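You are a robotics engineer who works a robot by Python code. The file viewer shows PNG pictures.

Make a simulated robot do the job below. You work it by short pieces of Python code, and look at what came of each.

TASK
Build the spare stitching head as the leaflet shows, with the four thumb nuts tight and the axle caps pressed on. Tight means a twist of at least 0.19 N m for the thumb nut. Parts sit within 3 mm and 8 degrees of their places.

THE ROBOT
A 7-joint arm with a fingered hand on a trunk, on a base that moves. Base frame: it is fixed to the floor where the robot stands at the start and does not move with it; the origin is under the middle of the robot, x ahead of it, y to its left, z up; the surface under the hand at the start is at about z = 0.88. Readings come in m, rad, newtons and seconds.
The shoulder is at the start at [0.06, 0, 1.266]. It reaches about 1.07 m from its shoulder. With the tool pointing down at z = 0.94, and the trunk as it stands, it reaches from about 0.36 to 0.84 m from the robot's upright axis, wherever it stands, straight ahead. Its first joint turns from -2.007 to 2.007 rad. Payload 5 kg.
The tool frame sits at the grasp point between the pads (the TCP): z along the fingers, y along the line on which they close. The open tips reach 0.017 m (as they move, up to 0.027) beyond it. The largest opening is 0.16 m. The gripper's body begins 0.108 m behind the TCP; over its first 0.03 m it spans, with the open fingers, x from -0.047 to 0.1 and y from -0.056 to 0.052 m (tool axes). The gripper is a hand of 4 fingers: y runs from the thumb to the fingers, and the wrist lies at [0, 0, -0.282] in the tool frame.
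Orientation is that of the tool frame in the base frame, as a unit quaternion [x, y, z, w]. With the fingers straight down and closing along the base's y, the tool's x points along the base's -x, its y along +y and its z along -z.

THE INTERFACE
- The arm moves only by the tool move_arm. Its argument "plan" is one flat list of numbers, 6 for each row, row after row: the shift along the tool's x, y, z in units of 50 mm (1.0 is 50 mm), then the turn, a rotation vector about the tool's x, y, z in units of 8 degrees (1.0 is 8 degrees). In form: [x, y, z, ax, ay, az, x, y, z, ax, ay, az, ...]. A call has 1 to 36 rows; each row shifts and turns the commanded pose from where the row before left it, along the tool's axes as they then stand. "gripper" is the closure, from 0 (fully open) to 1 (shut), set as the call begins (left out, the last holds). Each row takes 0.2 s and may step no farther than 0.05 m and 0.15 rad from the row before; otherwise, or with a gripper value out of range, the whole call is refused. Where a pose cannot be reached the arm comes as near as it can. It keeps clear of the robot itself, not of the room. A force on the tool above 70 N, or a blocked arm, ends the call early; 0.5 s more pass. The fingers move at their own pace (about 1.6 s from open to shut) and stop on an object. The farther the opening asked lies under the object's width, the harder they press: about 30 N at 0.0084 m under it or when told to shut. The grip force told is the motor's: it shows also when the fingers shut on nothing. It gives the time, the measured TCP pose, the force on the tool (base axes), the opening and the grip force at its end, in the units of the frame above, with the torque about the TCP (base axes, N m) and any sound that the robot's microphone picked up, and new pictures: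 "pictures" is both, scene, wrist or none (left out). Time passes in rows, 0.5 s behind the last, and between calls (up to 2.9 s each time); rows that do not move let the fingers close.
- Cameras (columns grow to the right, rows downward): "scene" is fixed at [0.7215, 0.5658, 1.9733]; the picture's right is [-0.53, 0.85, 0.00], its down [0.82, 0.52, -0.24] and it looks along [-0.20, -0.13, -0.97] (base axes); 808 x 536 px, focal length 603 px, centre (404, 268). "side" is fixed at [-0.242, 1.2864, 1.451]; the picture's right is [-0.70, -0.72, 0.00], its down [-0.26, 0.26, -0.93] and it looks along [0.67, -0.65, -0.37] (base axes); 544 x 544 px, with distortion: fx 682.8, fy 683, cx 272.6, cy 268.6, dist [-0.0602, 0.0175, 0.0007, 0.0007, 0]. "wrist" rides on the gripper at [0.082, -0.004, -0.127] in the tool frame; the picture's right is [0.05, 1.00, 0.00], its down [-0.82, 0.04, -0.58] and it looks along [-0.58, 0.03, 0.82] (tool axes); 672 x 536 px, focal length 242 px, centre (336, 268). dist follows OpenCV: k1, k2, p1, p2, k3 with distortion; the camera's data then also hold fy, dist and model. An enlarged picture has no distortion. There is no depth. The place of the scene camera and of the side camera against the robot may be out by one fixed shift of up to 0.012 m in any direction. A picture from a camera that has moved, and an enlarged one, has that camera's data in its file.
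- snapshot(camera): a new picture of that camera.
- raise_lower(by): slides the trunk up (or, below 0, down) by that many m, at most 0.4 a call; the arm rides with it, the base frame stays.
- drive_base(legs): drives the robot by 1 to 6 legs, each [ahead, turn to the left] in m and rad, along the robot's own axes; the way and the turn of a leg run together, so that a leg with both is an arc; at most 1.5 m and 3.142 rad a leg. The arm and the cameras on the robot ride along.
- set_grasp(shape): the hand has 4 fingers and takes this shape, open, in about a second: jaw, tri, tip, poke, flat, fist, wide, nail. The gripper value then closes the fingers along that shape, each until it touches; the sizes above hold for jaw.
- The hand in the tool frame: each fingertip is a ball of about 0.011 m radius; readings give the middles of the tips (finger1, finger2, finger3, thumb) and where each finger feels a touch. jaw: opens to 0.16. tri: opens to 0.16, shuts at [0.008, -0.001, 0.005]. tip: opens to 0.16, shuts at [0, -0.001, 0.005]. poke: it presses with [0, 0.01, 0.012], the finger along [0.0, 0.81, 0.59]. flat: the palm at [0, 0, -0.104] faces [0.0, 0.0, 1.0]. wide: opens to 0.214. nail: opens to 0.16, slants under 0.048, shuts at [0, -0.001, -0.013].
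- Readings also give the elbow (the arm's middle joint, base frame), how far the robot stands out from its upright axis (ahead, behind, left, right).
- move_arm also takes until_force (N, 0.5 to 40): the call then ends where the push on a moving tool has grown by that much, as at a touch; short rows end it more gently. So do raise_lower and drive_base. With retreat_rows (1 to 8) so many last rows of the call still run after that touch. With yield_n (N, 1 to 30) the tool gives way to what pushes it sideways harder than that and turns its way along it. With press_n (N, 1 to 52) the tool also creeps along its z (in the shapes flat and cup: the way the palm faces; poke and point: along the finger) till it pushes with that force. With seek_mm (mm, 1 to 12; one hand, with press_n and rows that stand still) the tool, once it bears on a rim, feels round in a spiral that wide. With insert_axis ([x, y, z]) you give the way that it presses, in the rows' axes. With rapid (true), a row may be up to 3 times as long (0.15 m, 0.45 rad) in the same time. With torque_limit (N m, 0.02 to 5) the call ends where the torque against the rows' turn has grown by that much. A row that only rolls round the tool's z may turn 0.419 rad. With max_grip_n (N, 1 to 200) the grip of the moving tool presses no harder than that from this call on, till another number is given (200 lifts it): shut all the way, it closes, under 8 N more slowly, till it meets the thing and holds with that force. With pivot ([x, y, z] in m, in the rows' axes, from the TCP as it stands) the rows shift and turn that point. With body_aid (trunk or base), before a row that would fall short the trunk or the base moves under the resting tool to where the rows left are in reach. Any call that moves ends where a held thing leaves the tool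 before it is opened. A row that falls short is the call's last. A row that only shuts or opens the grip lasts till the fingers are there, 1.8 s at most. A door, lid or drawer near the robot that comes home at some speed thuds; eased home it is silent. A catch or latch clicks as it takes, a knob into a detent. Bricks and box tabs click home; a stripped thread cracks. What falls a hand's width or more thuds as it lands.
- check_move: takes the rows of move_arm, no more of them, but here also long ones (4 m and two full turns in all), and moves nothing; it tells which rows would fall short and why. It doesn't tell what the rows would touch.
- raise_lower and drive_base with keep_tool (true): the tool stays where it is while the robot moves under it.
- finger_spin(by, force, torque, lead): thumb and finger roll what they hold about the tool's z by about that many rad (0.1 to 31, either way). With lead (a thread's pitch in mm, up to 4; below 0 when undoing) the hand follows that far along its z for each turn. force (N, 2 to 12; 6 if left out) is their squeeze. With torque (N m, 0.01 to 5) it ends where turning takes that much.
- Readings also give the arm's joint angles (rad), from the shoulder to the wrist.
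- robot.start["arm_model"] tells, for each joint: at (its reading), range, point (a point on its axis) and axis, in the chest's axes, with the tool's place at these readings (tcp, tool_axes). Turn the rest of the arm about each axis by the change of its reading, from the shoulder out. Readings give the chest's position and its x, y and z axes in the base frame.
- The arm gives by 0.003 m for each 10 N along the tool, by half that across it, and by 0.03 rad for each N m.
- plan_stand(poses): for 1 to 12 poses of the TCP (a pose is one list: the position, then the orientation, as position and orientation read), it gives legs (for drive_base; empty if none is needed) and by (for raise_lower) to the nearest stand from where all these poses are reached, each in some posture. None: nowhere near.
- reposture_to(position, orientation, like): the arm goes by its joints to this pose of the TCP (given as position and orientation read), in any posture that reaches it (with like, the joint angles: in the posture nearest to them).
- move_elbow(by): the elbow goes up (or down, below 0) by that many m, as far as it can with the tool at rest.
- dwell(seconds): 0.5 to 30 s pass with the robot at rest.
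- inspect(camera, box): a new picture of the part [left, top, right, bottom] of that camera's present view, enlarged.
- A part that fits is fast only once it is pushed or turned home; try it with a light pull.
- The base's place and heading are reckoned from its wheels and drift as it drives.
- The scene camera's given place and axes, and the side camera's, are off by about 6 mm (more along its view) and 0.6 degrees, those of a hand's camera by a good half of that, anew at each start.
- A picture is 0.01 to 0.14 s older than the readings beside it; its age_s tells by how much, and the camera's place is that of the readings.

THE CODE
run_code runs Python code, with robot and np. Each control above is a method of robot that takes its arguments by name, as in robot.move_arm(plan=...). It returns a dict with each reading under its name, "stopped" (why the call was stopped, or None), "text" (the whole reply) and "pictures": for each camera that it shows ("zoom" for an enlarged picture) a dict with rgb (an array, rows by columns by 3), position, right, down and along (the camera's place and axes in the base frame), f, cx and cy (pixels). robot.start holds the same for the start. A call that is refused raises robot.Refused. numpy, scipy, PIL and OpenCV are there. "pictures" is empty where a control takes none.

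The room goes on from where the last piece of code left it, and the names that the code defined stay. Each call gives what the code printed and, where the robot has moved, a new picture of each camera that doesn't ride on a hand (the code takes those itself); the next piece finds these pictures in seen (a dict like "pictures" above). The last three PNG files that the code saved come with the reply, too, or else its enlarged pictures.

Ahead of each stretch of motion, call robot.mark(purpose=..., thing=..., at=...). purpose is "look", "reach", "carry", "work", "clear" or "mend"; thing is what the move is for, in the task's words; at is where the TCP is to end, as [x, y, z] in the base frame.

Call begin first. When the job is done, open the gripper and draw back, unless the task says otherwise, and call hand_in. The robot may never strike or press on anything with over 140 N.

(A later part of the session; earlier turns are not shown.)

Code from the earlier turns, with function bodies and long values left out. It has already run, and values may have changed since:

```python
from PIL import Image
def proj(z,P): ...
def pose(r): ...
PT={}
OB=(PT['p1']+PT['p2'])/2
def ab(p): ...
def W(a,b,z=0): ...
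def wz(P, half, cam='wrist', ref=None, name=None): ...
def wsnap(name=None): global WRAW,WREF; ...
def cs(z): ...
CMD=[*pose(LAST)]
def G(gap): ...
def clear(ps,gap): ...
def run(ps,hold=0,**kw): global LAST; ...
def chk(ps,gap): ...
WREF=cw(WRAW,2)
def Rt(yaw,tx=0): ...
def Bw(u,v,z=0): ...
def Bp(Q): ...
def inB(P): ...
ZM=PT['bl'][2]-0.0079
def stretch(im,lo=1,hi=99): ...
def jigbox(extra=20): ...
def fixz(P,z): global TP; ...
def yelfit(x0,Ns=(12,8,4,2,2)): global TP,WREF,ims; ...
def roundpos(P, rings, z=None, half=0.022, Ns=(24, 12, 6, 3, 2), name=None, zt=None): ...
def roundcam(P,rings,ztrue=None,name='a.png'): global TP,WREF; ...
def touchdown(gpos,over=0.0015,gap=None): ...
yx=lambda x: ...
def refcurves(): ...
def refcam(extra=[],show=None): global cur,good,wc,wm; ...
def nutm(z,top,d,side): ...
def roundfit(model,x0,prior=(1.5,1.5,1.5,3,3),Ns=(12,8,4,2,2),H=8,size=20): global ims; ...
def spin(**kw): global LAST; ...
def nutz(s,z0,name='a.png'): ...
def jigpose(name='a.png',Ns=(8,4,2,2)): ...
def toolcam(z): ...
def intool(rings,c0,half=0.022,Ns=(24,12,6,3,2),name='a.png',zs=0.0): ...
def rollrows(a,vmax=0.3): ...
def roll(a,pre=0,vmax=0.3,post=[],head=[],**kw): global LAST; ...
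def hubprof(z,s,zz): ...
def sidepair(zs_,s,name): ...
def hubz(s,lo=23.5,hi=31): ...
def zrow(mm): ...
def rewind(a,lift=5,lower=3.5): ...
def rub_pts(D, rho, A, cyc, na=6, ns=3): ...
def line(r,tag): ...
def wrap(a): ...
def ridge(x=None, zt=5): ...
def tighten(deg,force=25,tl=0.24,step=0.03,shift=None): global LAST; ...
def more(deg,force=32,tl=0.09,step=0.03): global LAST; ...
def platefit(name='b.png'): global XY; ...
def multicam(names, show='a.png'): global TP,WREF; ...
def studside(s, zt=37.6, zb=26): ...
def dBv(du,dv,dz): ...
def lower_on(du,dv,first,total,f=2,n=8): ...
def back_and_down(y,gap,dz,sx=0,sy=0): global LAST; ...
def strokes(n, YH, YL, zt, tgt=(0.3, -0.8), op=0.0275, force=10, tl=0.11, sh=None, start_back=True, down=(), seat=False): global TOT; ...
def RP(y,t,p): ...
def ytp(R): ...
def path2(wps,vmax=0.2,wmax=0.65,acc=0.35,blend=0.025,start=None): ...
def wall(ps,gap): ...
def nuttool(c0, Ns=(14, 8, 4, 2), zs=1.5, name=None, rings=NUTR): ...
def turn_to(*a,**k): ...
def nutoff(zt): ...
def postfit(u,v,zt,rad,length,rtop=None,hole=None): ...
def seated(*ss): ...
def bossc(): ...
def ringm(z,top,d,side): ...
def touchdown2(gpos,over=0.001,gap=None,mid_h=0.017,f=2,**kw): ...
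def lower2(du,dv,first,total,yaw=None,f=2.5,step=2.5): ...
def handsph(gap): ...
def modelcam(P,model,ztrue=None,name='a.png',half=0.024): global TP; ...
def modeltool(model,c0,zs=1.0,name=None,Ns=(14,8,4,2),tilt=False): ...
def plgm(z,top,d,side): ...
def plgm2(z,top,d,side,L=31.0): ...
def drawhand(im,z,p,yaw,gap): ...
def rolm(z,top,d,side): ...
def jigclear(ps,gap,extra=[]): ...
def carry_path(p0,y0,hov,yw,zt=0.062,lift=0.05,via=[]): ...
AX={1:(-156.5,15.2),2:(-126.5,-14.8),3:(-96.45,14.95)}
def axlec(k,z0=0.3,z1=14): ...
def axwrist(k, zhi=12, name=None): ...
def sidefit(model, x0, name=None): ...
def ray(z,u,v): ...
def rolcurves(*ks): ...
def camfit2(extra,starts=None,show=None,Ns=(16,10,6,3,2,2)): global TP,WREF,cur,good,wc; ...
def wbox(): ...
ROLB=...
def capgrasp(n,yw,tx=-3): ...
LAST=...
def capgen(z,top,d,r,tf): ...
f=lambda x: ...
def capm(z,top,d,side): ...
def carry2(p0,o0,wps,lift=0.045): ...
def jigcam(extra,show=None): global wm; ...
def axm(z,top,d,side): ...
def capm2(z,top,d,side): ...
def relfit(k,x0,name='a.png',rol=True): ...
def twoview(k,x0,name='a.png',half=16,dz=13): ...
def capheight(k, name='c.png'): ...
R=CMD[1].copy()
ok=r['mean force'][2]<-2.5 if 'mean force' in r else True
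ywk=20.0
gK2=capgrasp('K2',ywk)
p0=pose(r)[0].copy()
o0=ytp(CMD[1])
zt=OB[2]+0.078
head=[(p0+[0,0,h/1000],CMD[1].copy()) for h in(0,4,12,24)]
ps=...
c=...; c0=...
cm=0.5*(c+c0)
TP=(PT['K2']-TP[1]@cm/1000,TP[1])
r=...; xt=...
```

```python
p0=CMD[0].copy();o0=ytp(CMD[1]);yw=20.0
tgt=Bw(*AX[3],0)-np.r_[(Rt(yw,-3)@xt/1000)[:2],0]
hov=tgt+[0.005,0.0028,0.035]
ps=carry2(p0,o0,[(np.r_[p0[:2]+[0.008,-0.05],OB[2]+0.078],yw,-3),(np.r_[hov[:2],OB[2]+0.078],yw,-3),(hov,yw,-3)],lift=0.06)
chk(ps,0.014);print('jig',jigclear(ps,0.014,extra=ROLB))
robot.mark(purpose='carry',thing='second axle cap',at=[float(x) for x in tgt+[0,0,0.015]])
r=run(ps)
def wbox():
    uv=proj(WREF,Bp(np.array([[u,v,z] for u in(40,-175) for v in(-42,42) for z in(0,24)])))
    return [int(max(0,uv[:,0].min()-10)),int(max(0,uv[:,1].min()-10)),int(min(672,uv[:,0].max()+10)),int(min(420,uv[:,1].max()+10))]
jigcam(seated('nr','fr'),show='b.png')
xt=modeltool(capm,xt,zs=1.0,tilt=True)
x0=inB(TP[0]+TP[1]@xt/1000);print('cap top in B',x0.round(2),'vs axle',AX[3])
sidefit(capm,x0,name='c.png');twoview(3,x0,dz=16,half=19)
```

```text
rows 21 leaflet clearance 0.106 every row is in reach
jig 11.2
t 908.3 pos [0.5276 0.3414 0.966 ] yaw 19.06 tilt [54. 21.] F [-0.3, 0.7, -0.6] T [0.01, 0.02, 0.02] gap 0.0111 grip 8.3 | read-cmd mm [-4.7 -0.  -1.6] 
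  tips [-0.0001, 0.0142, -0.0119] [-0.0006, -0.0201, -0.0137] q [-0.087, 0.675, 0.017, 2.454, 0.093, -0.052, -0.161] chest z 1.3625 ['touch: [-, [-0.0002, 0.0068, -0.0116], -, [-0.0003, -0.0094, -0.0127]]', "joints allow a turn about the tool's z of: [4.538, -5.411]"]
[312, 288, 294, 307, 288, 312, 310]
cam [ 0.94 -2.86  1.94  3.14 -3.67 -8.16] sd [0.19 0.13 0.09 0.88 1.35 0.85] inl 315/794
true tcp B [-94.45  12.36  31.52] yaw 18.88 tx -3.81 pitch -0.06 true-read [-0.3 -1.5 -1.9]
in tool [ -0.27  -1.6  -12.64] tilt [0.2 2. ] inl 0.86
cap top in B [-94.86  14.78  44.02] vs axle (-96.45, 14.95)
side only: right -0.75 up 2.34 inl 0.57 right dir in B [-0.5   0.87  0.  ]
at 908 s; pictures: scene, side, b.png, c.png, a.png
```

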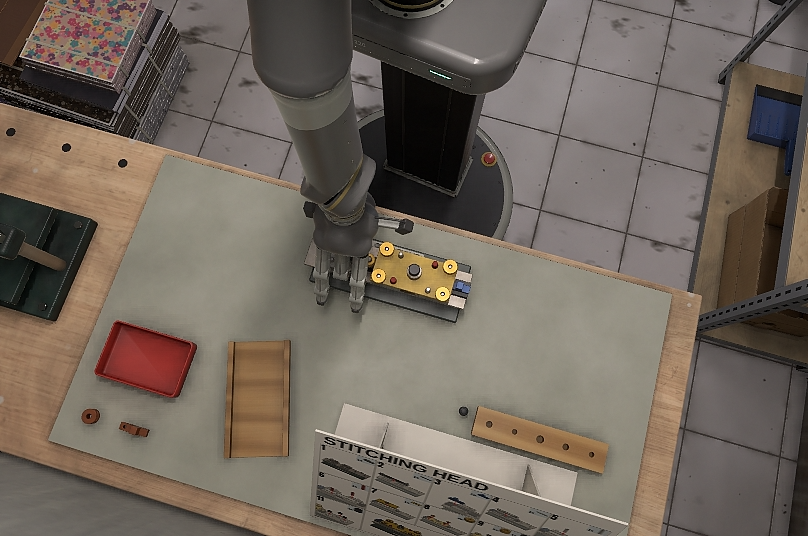

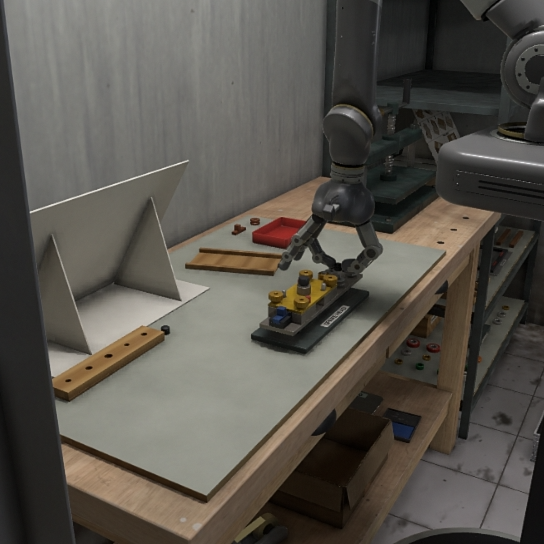

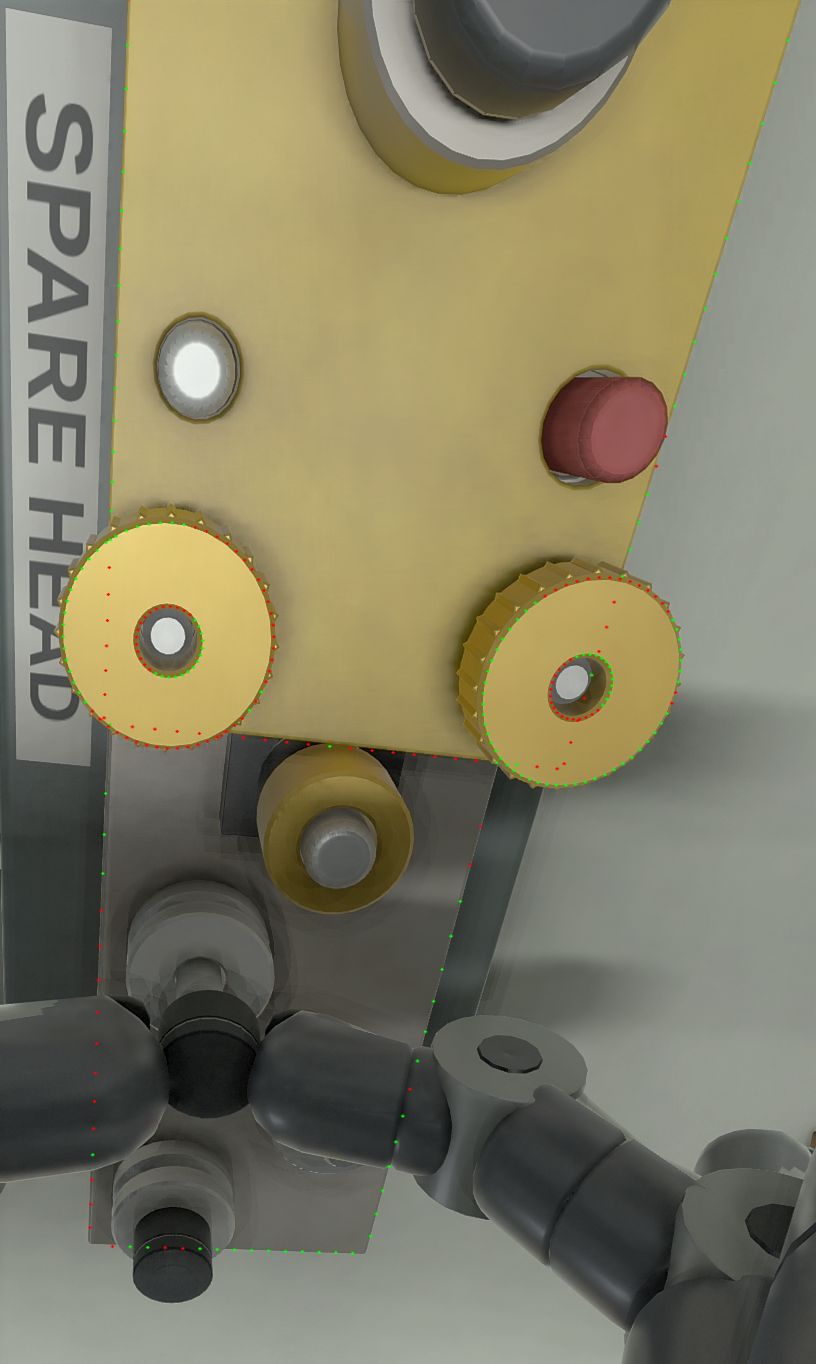

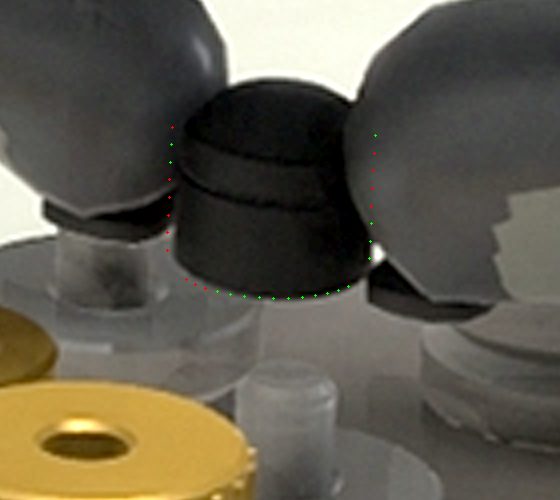

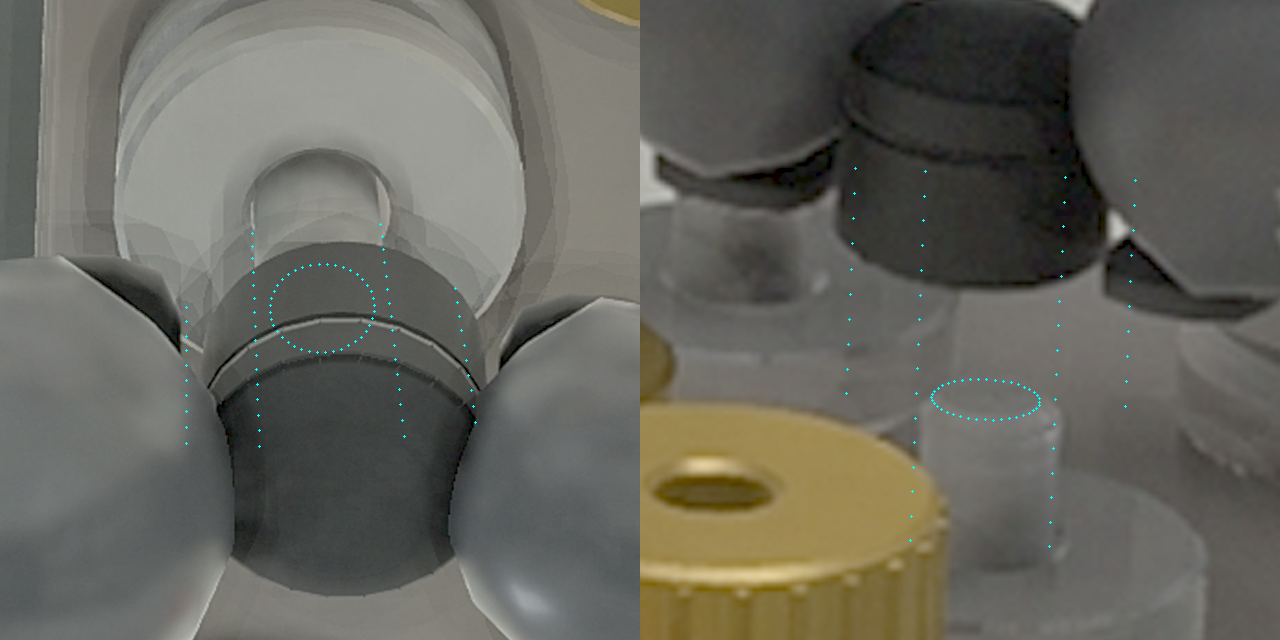

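```python
p0=CMD[0].copy();R=CMD[1].copy()
ps=[(p0+dBv(-1.4*s,1.0*s,-8.0*h),R) for s,h in((0.7,0.25),(1,0.55),(1,0.85),(1,1))]
r=run(ps)
jigcam(seated('nr','fr'))
xt=modeltool(capm,xt,zs=1.0,tilt=True)
x0=inB(TP[0]+TP[1]@xt/1000);print('cap top in B',x0.round(2),'vs axle',AX[3])
twoview(3,x0,dz=13)
```

```text
t 909.3 pos [0.5256 0.338  0.959 ] yaw 19.06 tilt [54. 21.] F [0.0, -1.0, 0.0] T [-0.02, 0.04, -0.01] gap 0.0111 grip 8.0 | read-cmd mm [-6.1 -1.8 -0.6] 
  tips [-0.0001, 0.0142, -0.0119] [-0.0006, -0.0201, -0.0137] q [-0.08, 0.703, 0.019, 2.447, 0.096, -0.077, -0.157] chest z 1.3625 ['touch: [-, [-0.0002, 0.0066, -0.0119], -, [0.0003, -0.0088, -0.0128]]', "joints allow a turn about the tool's z of: [4.363, -5.411]"]
[293, 289, 278, 294, 297, 296, 282]
cam [ 0.05 -2.37  2.27  4.83 -2.27 -7.88] sd [0.17 0.12 0.08 0.87 1.32 0.81] inl 314/794
true tcp B [-96.06  13.58  23.29] yaw 18.80 tx -3.69 pitch -0.09 true-read [ 1.   0.1 -3.2]
in tool [ -0.24  -1.54 -12.63] tilt [0.1 1.8] inl 0.90
cap top in B [-96.42  15.91  35.8 ] vs axle (-96.45, 14.95)
at 909 s; pictures: scene, side, a.png
```

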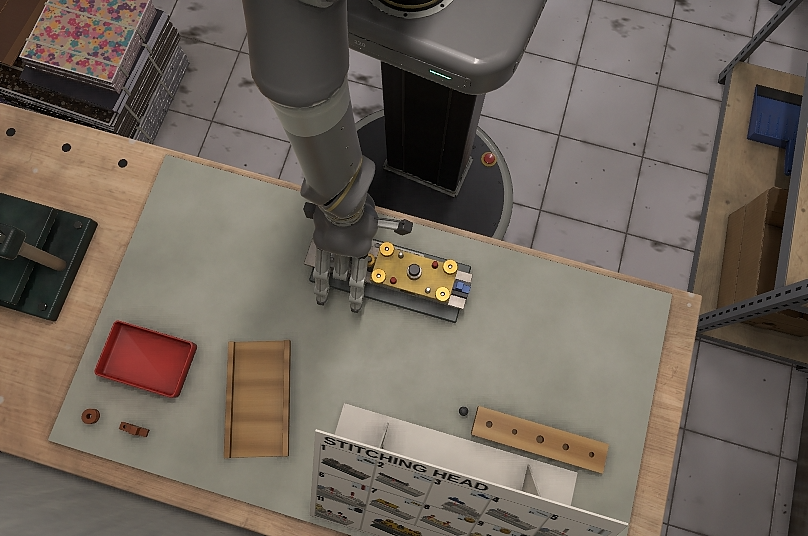

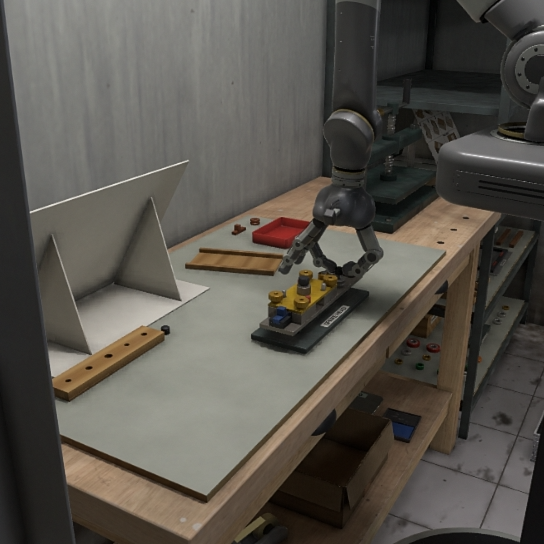

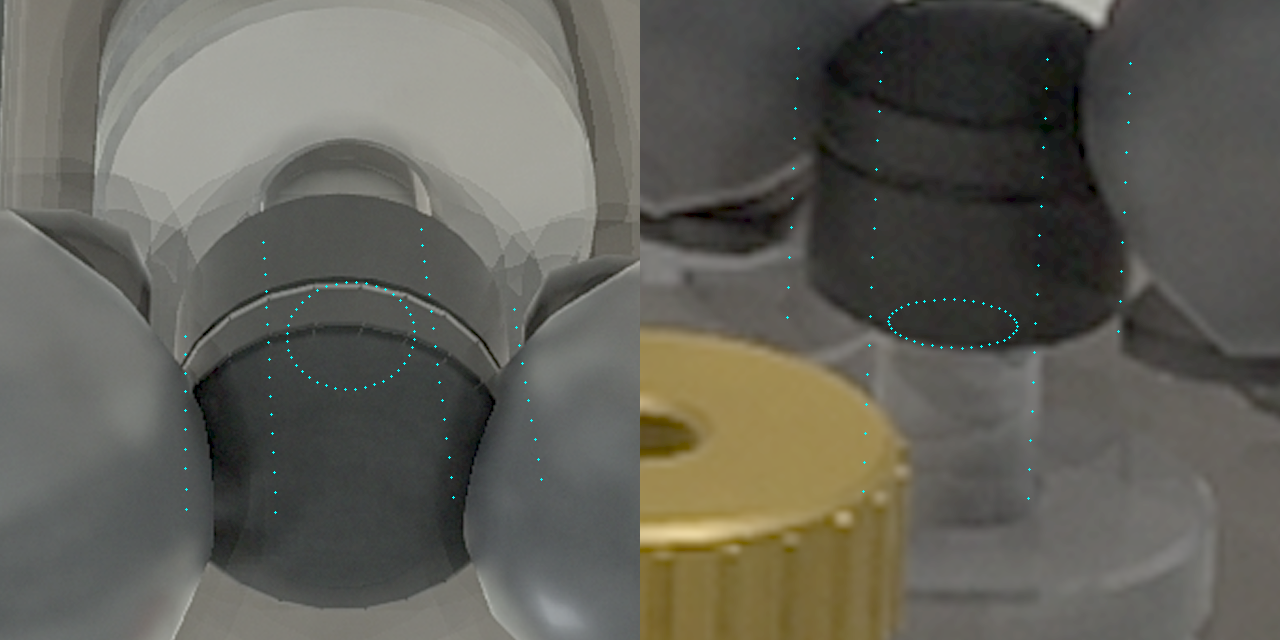

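```python
def slideon(du,dv,total=12.5):
    p0=CMD[0].copy();R=CMD[1].copy();n=int(np.ceil(total/1.25))
    ps=[(p0+dBv(du,dv,-total*k/n),R) for k in range(1,n+1)]
    z0=pose(LAST)[0][2];r=run(ps,until_force=4);d=(z0-pose(r)[0][2])*1000;print('down %.1f'%d);return d
def presshome(f=15):
    dn=[float(x) for x in CMD[1].T@np.array([0,0,-1.])]
    return run([],hold=6,gripper=1.0,max_grip_n=20,press_n=f,insert_axis=dn)
d=slideon(0.05,-0.2)
capheight(3,'a.png')
if 6.5<d<10.5:
    robot.mark(purpose='work',thing='second axle cap',at=[float(x) for x in CMD[0]-[0,0,0.002]])
    r=presshome()
    capheight(3,'b.png')
```

```text
t 912.0 pos [0.5276 0.3381 0.9488] yaw 19.06 tilt [54. 21.] F [0.2, 0.0, 2.1] T [0.0, 0.0, 0.0] gap 0.0087 grip 6.8 | read-cmd mm [-4.3 -1.8  1.7] 
  tips [0.0002, 0.0122, -0.0119] [0.0001, -0.0176, -0.0149] q [-0.079, 0.733, 0.021, 2.436, 0.099, -0.099, -0.152] chest z 1.3625 ['touch: [-, [-0.0012, 0.0054, -0.0094], -, [0.0, -0.0094, -0.0111]]', "joints allow a turn about the tool's z of: [4.363, -5.411]", "stopped in row 10: the force on the tool changed by as much as was asked; the commanded pose now lies on the row's line, as far along as the tool got"]
STOPPED: stopped in row 10: the force on the tool changed by as much as was asked; the commanded pose now lies on the row's line, as far along as the tool got
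down 10.2
t 913.8 pos [0.5262 0.3368 0.9477] yaw 19.06 tilt [56. 19.] F [0.7, -2.1, 15.6] T [-0.03, 0.05, 0.07] gap 0.0088 grip 19.8 | read-cmd mm [-1.4 -1.3 -1.1] 
  tips [0.0003, 0.014, -0.0124] [-0.0003, -0.017, -0.0142] q [-0.079, 0.74, 0.021, 2.433, 0.099, -0.105, -0.15] chest z 1.3634 ['mean force: [1.07, -2.45, 13.97]', 'touch: [-, [-0.0006, 0.0064, -0.0041], -, [0.0019, -0.0092, -0.005]]', "joints allow a turn about the tool's z of: [4.363, -5.411]", 'heard: snap']
STOPPED: None
at 914 s; pictures: scene, side, a.png, b.png
```

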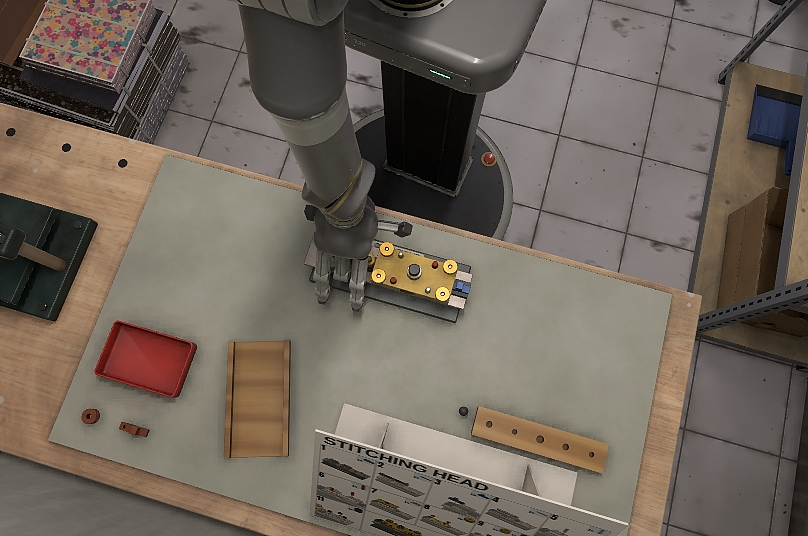

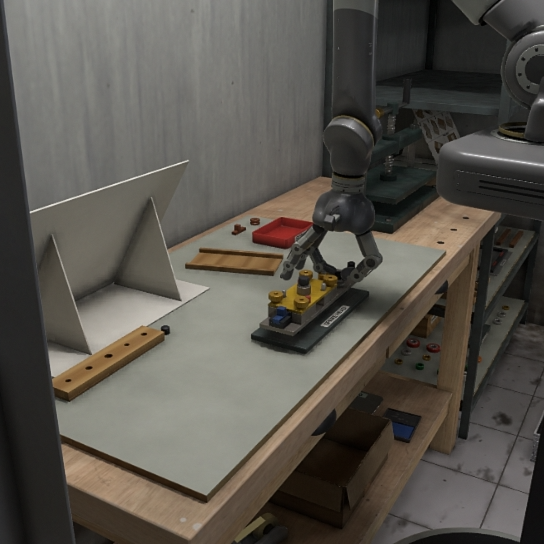

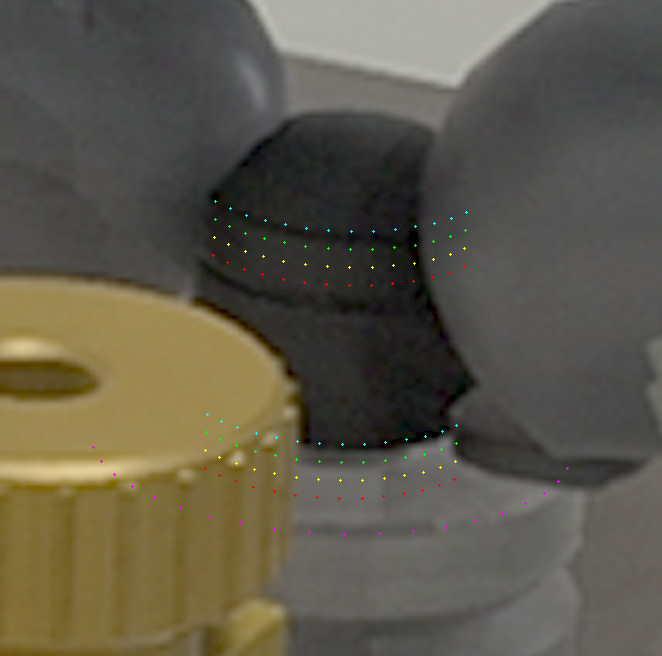

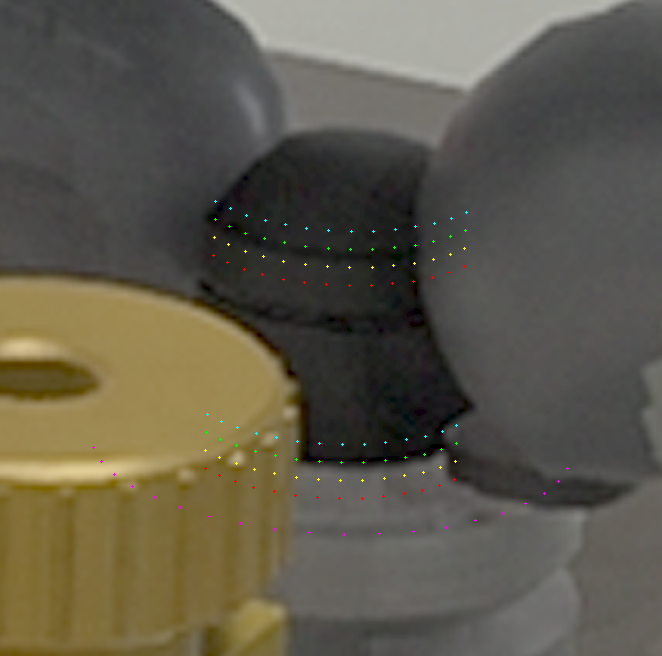

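```python
def lightpull():
    p0=CMD[0].copy();R=CMD[1].copy()
    return run([(p0+[0,0,h/1000],R) for h in(2.5,4.8,6.4,7.5)],hold=2,max_grip_n=10)
r=lightpull();capheight(3,'a.png')
z=wz(PT['K1']+[0.02,0.01,0],0.06,'side');Image.fromarray(stretch(z['rgb'])).save('b.png')
z=cs(wz(PT['K1']+[0.04,0.01,0],0.15,'scene'));o=[]
for yw in(0,10):
    im=z['rgb'].copy();drawhand(im,z,np.r_[PT['K1'][:2],ZM],yw,27);o.append(im[:,100:700])
Image.fromarray(np.hstack(o)).save('c.png')
for yw in(0,5,10,15):
    g=capgrasp('K1',yw,-4);print(yw,clear([(g+[0,0,h],Rt(yw,-4)) for h in(0,0.03,0.06,0.1)],0.027),[round(clear([(g+[0,0,h],Rt(yw,-4))],0.027),3) for h in(0,0.03,0.06,0.1)])
```

```text
t 915.2 pos [0.5271 0.3387 0.9491] yaw 19.06 tilt [54. 21.] F [1.2, -2.4, -2.2] T [0.0, -0.03, 0.03] gap 0.0072 grip 10.1 | read-cmd mm [ 0.9  1.9 -6.1] 
  tips [0.0002, 0.0133, -0.0116] [0.0005, -0.018, -0.0133] q [-0.079, 0.733, 0.021, 2.436, 0.099, -0.098, -0.15] chest z 1.3628 ['mean force: [2.06, -1.91, -2.79]', 'touch: [-, [-0.0011, 0.0068, -0.0079], -, [0.0002, -0.0092, -0.0091]]', "joints allow a turn about the tool's z of: [4.363, -5.411]"]
0 0.0038842016365216326 [np.float64(0.043), np.float64(0.031), np.float64(0.02), np.float64(0.004)]
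5 0.004024574597419353 [np.float64(0.043), np.float64(0.031), np.float64(0.02), np.float64(0.004)]
10 0.005066601508199996 [np.float64(0.043), np.float64(0.032), np.float64(0.021), np.float64(0.005)]
15 0.0070023519148794434 [np.float64(0.044), np.float64(0.034), np.float64(0.023), np.float64(0.007)]
at 915 s; pictures: scene, side, a.png, b.png, c.png
```

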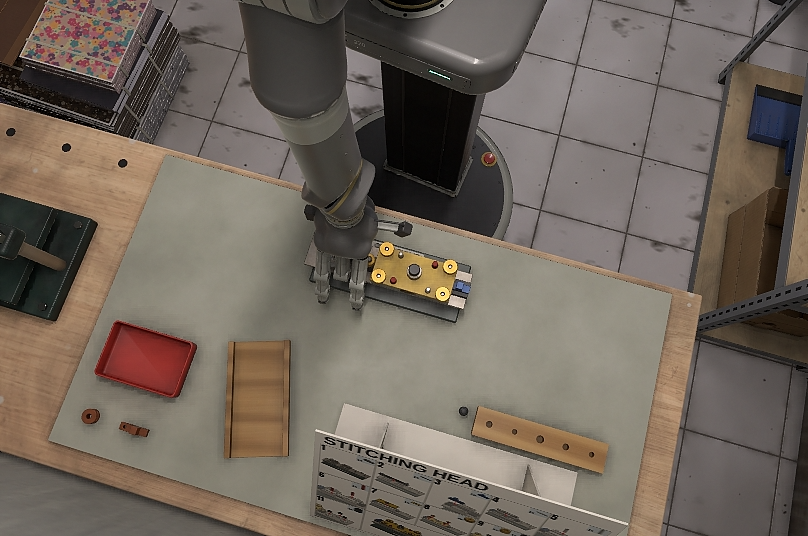

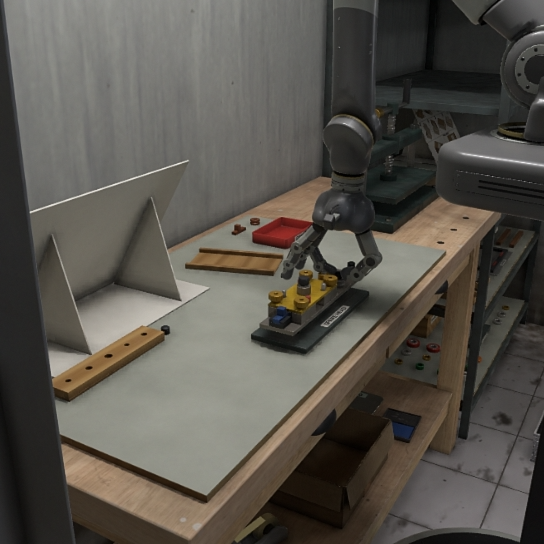

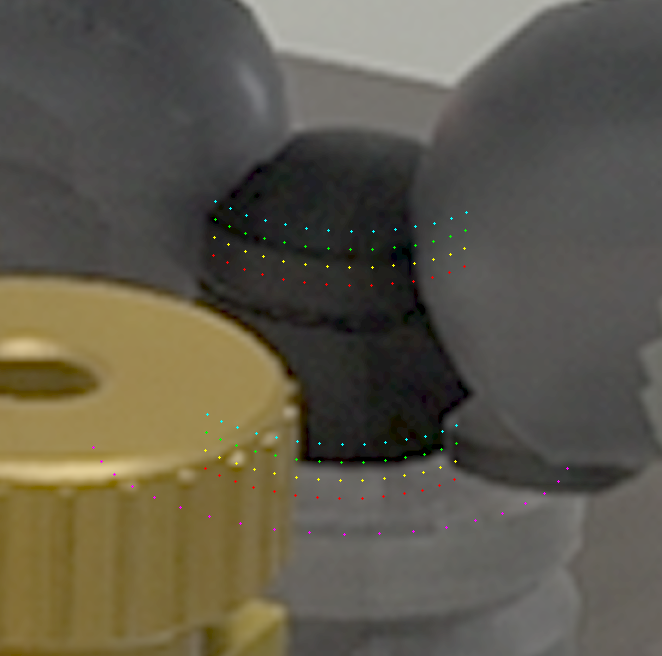

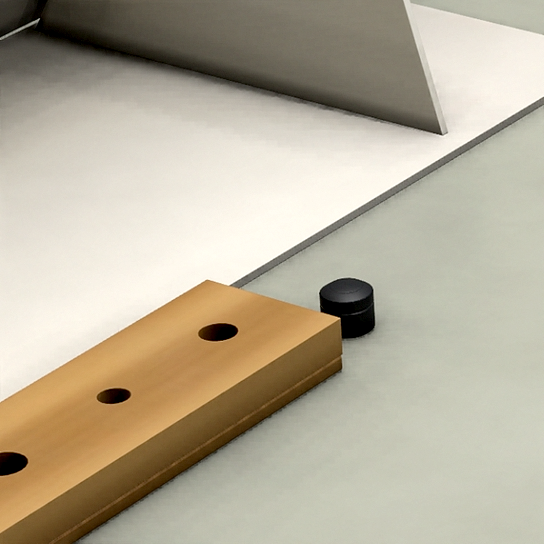

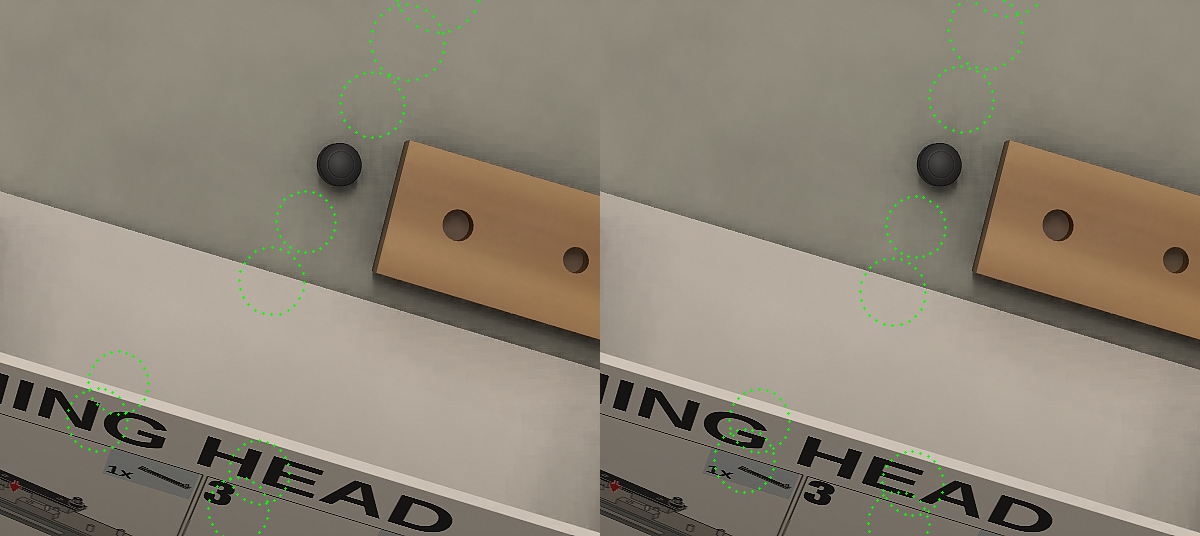

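```python
ywk=9.0;gK1=capgrasp('K1',ywk,-4)
p0=pose(LAST)[0].copy();CMD[0]=p0.copy();o0=ytp(CMD[1]);zt=OB[2]+0.072
head=[(p0+[0,0,h/1000],CMD[1].copy()) for h in(0,4,12,24)]
ps=head+path2([(np.r_[p0[:2],zt],*o0),(W(0.69,0.33,zt),14,-3.5),(W(0.755,0.44,ZM+0.05),ywk,-4),(gK1+[-0.0035,-0.0015,0.029],ywk,-4)],start=head[-1],blend=0.02,acc=0.4,vmax=0.18)
chk(ps,0.027);jc=jigclear(ps[3:],0.027);print('jig',jc,ab(p0)[:2])
if jc>8 and clear(ps,0.027)>0.025:
    robot.mark(purpose='clear',thing='second axle cap',at=[float(x) for x in p0+[0,0,0.024]])
    r=run(head,gripper=G(0.027),max_grip_n=10)
    if not r['stopped']:
        robot.mark(purpose='reach',thing='third axle cap',at=[float(x) for x in gK1])
        r=run(ps[len(head):])
        modelcam(PT['K1'],capm,half=0.03)
        c0=TP[1].T@(PT['K1']-TP[0])*1000
        c=modeltool(capm,c0,zs=1.5)
        wsnap('b.png');capheight(3)
```

```text
rows 18 leaflet clearance 0.036 every row is in reach
jig 14.3 [0.5974 0.1889]
t 917.3 pos [0.5243 0.3371 0.9742] yaw 19.07 tilt [56. 24.] F [-0.5, 0.2, -0.3] T [0.03, 0.01, 0.04] gap 0.0276 grip 0.0 | read-cmd mm [-2.8 -1.6  1.1] 
  tips [-0.0005, 0.024, -0.0119] [0.0, -0.0269, -0.0138] q [-0.084, 0.651, 0.016, 2.468, 0.086, -0.04, -0.164] chest z 1.3628 ["joints allow a turn about the tool's z of: [4.538, -5.411]"]
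t 920.6 pos [0.6676 0.6457 0.9256] yaw 8.29 tilt [75. 17.] F [-0.7, 0.2, 0.7] T [-0.01, 0.03, -0.01] gap 0.0276 grip 0.0 | read-cmd mm [ 4.2 -1.5  5.7] 
  tips [-0.0005, 0.024, -0.0119] [0.0, -0.0269, -0.0138] q [-0.721, 1.051, -0.197, 1.576, 0.148, 0.548, 0.227] chest z 1.3628 ["joints allow a turn about the tool's z of: [3.665, -4.014]"]
inl 0.81 tcp [0.669  0.6443 0.9248] true-read [ 1.4 -1.4 -0.8] true-cmd [ 5.6 -2.9  4.9] part in tool [ 4.52 -5.37 20.8 ]
in tool [ 4.54 -5.36 20.76] tilt [0. 0.] inl 0.81
at 921 s; pictures: scene, side, a.png, b.png, c.png
```

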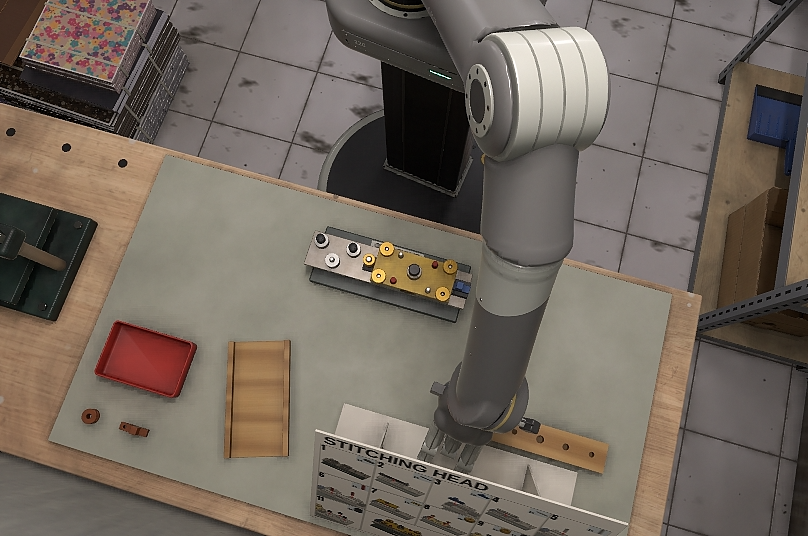

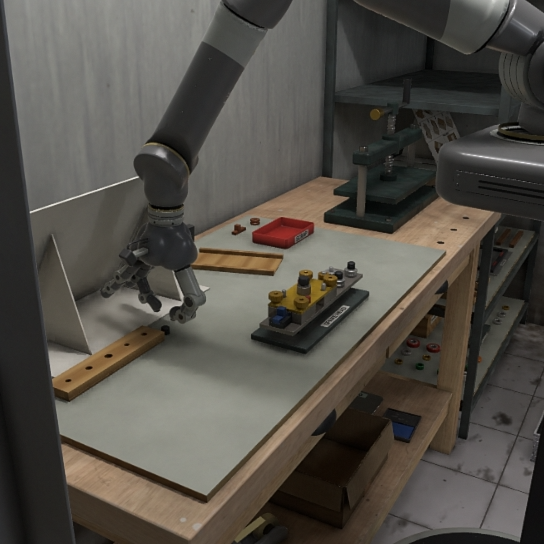

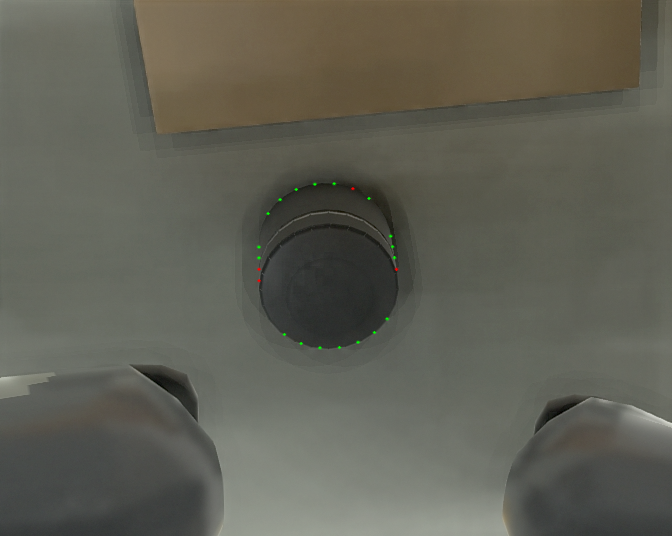

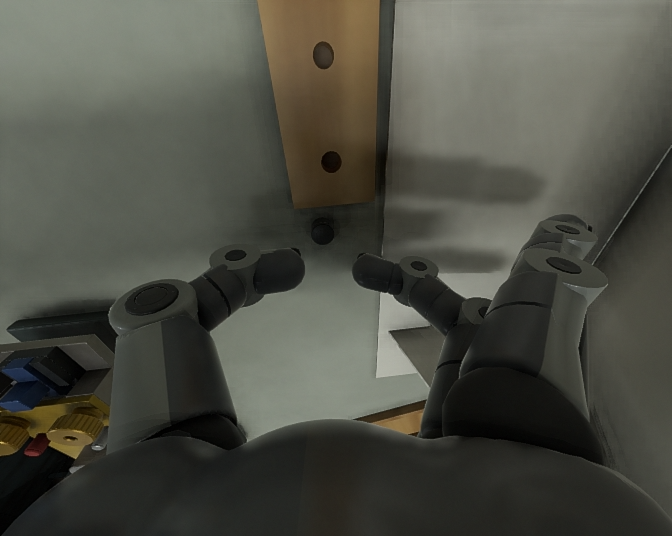

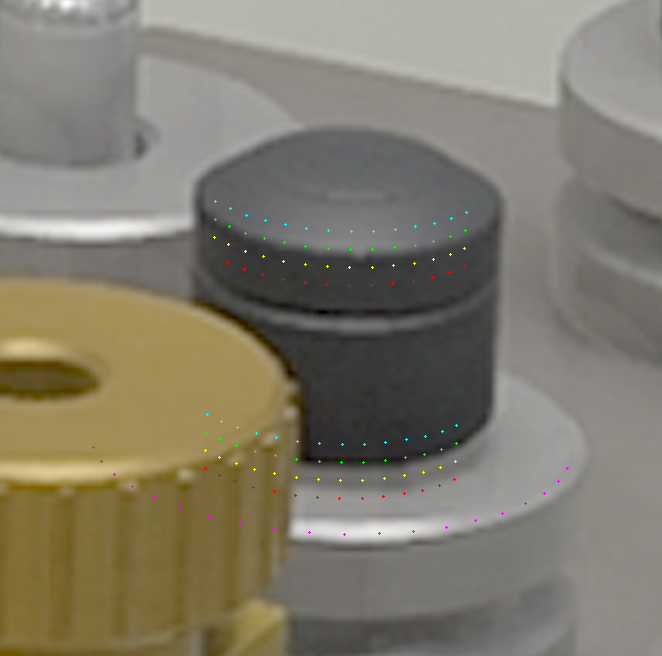

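```python
cm=0.5*(c+c0)-[0.3,0,0];TP=(PT['K1']-TP[1]@cm/1000,TP[1])
r=touchdown2(gK1,over=0.004,f=2.5,mid_h=0.02)
xt=modeltool(capm,[0,-1.4,-12.5],zs=0.7,name='a.png')
if -0.55<xt[0]<0.9 and xt[2]<-11.3:
    r=run([],hold=1,gripper=G(0.007),max_grip_n=8)
    if r['gripper_force']<4: r=run([],hold=1,gripper=G(0.007),max_grip_n=8)
    xt=modeltool(capm,xt,zs=0.7,name='b.png',tilt=True)
```

```text
t 922.8 pos [0.6648 0.6496 0.8919] yaw 8.37 tilt [77. 16.] F [-0.4, -0.2, 0.0] T [0.02, 0.02, 0.0] gap 0.0276 grip 0.0 | read-cmd mm [-2.1  0.9  5. ] 
  tips [-0.0005, 0.024, -0.0119] [0.0002, -0.026, -0.0144] q [-0.717, 1.121, -0.185, 1.536, 0.164, 0.511, 0.241] chest z 1.3628 ['touch: [-, -, -, [-0.0004, -0.0272, -0.0024]]', "joints allow a turn about the tool's z of: [3.491, -4.014]", "stopped in row 9: the force on the tool changed by as much as was asked; the commanded pose now lies on the row's line, as far along as the tool got"]
STOPPED: stopped in row 9: the force on the tool changed by as much as was asked; the commanded pose now lies on the row's line, as far along as the tool got
in tool [  0.75  -1.67 -11.85] tilt [-0. -0.] inl 0.69
t 924.1 pos [0.6675 0.651  0.8938] yaw 8.29 tilt [88. 19.] F [0.8, -0.4, 3.6] T [0.09, -0.35, -0.04] gap 0.0126 grip 8.3 | read-cmd mm [2.7 1.4 1.9] 
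  tips [0.0002, 0.0151, -0.0128] [0.0004, -0.0188, -0.0152] q [-0.721, 1.117, -0.187, 1.543, 0.168, 0.496, 0.248] chest z 1.3629 ['mean force: [0.32, 0.17, 1.25]', 'touch: [[0.0307, 0.1044, 0.0077], [-0.0005, 0.0066, -0.0093], [-0.03, 0.1051, 0.0083], [-0.0004, -0.0077, -0.0104]]', "joints allow a turn about the tool's z of: [3.491, -4.014]"]
in tool [  1.23  -0.96 -11.17] tilt [-2.6 -1.9] inl 0.76
at 924 s; pictures: scene, side, a.png, b.png
```

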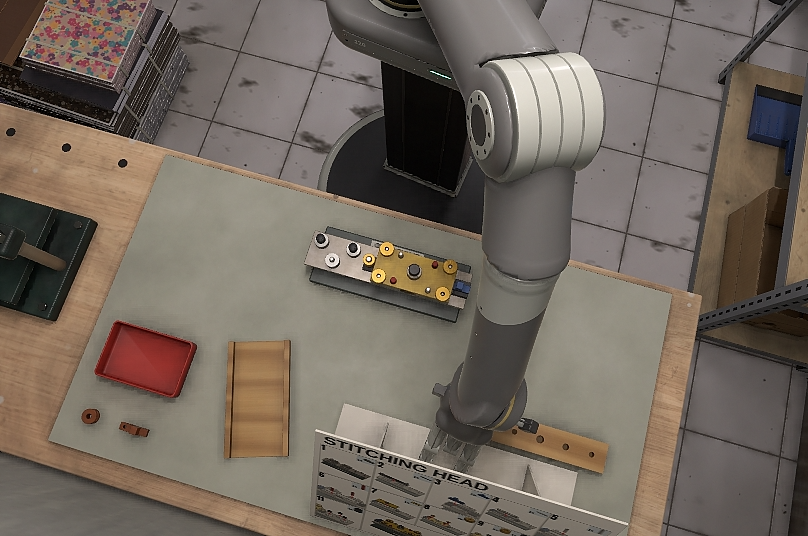

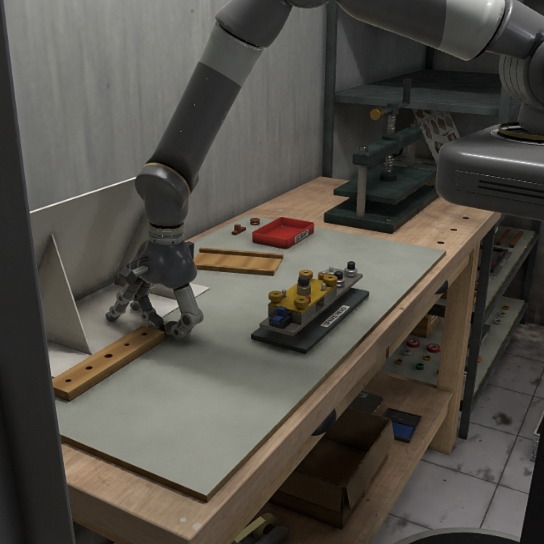

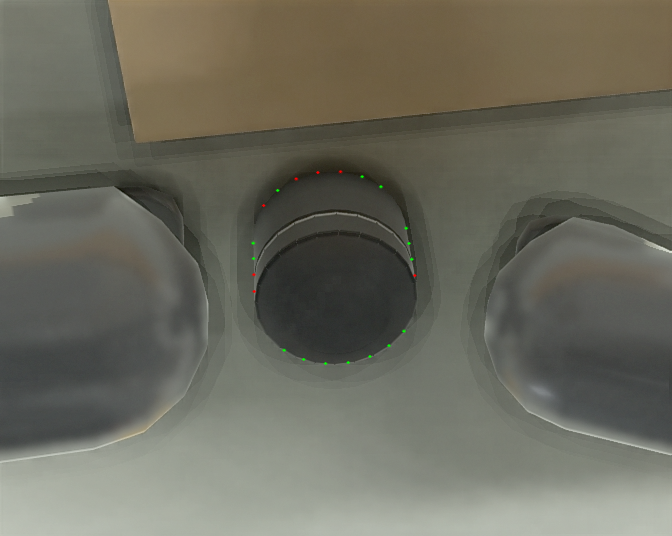

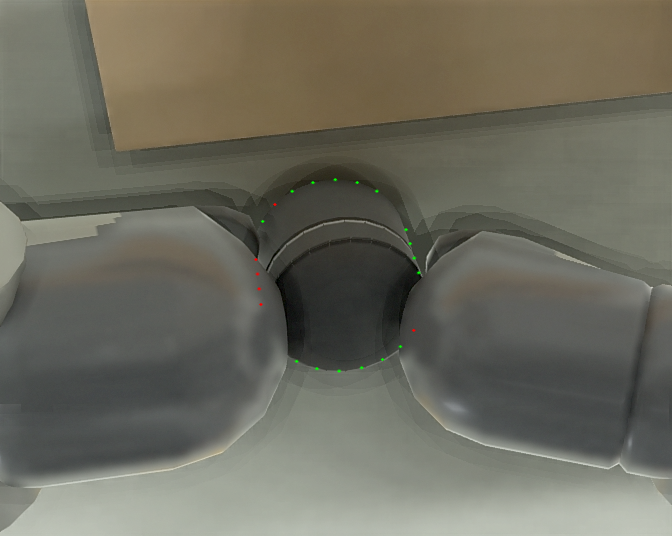

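```python
robot.mark(purpose='carry',thing='third axle cap',at=[float(x) for x in Bw(*AX[2],15)])
p0=CMD[0].copy();R=CMD[1].copy()
r=run([(p0+[0,0,h/1000],R) for h in(2.5,6,10)])
xt=modeltool(capm,xt,zs=1.0,name='b.png',tilt=True)
z=wz(PT['K1']+[0.0,0.0,0.005],0.012,'side');Image.fromarray((255*(z['rgb']/255.)**0.55).astype(np.uint8)).save('c.png')
```

```text
t 925.2 pos [0.6651 0.65   0.9016] yaw 8.37 tilt [80. 16.] F [0.2, -0.4, -0.7] T [-0.02, -0.02, 0.02] gap 0.0111 grip 8.3 | read-cmd mm [ 0.3  0.4 -0.3] 
  tips [0.0002, 0.0151, -0.0128] [0.0001, -0.0181, -0.0137] q [-0.723, 1.098, -0.188, 1.55, 0.159, 0.52, 0.241] chest z 1.3628 ['touch: [-, [-0.0002, 0.0082, -0.0094], -, [0.0002, -0.0076, -0.0088]]', "joints allow a turn about the tool's z of: [3.491, -4.014]"]
in tool [  1.03  -0.8  -10.37] tilt [-1.7 -2.4] inl 0.88
at 925 s; pictures: scene, side, b.png, c.png
```

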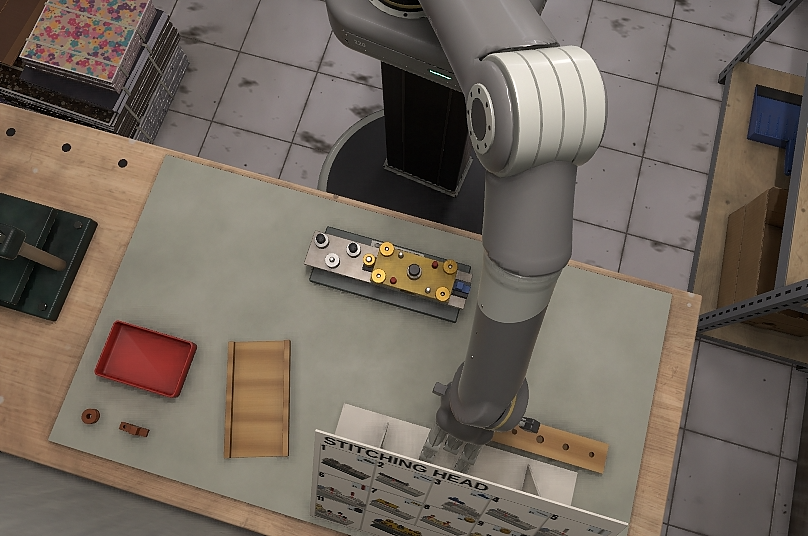

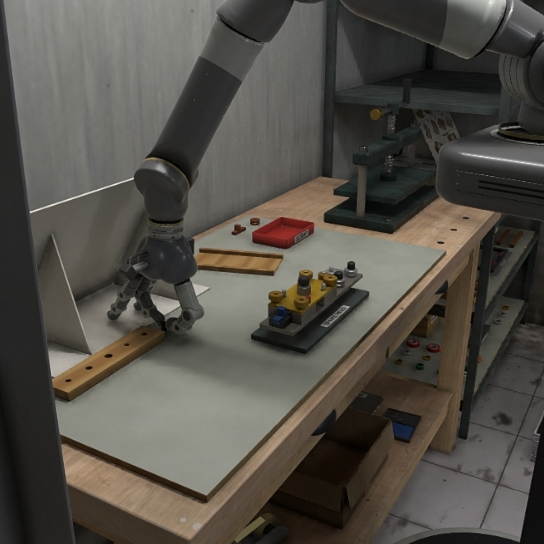

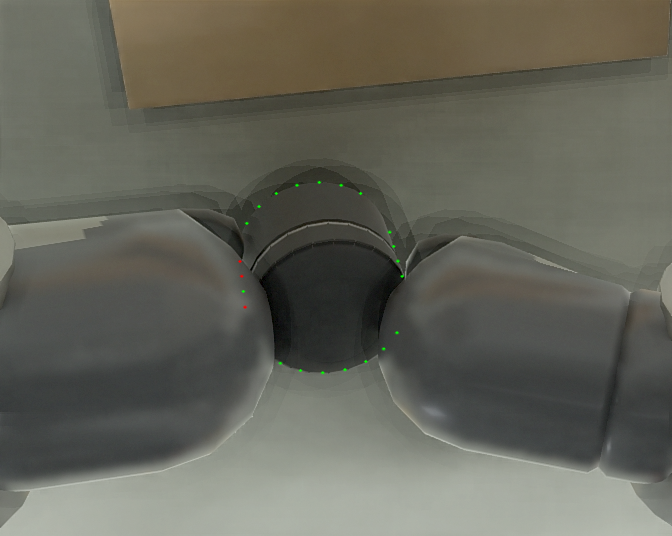

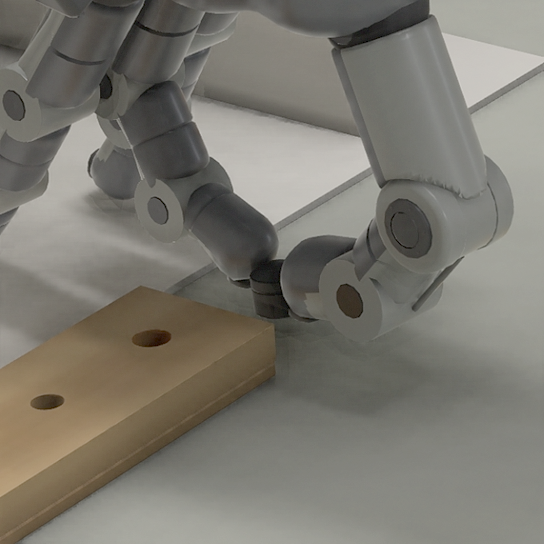

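```python
p0=CMD[0].copy();o0=ytp(CMD[1]);yw=16.0;tx=-5
tgt=Bw(*AX[2],0)-np.r_[(Rt(yw,tx)@xt/1000)[:2],0]
hov=tgt+[0.003,-0.0005,0.040]
ps=path2([(p0+[0,0,0.028],*o0),(W(0.755,0.43,ZM+0.065),10,-4),(W(0.70,0.30,OB[2]+0.07),14,tx),(np.r_[hov[:2],OB[2]+0.066],yw,tx),(hov,yw,tx)],vmax=0.14,acc=0.3,blend=0.015)
CAPB=[((AX[k][0]-8,AX[k][1]-8,0),(AX[k][0]+8,AX[k][1]+8,30)) for k in(1,3)]
chk(ps,0.014);jc=jigclear(ps,0.014,extra=ROLB+CAPB);print('jig',jc)
if jc>6 and clear(ps,0.014)>0.025:
    r=run(ps)
    jigcam(seated('nr','fr'),show='b.png')
    xt=modeltool(capm,xt,zs=1.0,tilt=True)
    x0=inB(TP[0]+TP[1]@xt/1000);print('cap top in B',x0.round(2),'vs axle',AX[2])
    twoview(2,x0,dz=16,half=19)
```

```text
rows 18 leaflet clearance 0.035 every row is in reach
jig 16.1
t 929.2 pos [0.5626 0.3165 0.971 ] yaw 15.16 tilt [87. 32.] F [0.7, 0.2, 1.0] T [-0.01, 0.0, 0.02] gap 0.0104 grip 5.1 | read-cmd mm [-4.2  1.4 -1.6] 
  tips [0.0001, 0.014, -0.0132] [0.0001, -0.0181, -0.0137] q [0.017, 0.675, 0.028, 2.4, 0.054, -0.03, -0.162] chest z 1.3629 ['touch: [-, [0.001, 0.0066, -0.0055], -, [0.0012, -0.008, -0.009]]', "joints allow a turn about the tool's z of: [4.538, -5.411]"]
[215, 216, 214, 211, 216, 215, 214]
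cam [-0.8  -1.66  1.68  0.67  2.36 -1.03] sd [0.27 0.14 0.08 1.02 1.38 1.62] inl 206/794
true tcp B [-127.12  -14.98   36.07] yaw 14.94 tx -5.25 pitch 0.29 true-read [-0.4 -0.9 -2.4]
in tool [ 1.99 -1.05 -9.42] tilt [-2.2 -0.9] inl 0.81
cap top in B [-125.17  -13.08   45.36] vs axle (-126.5, -14.8)
at 929 s; pictures: scene, side, b.png, a.png
```

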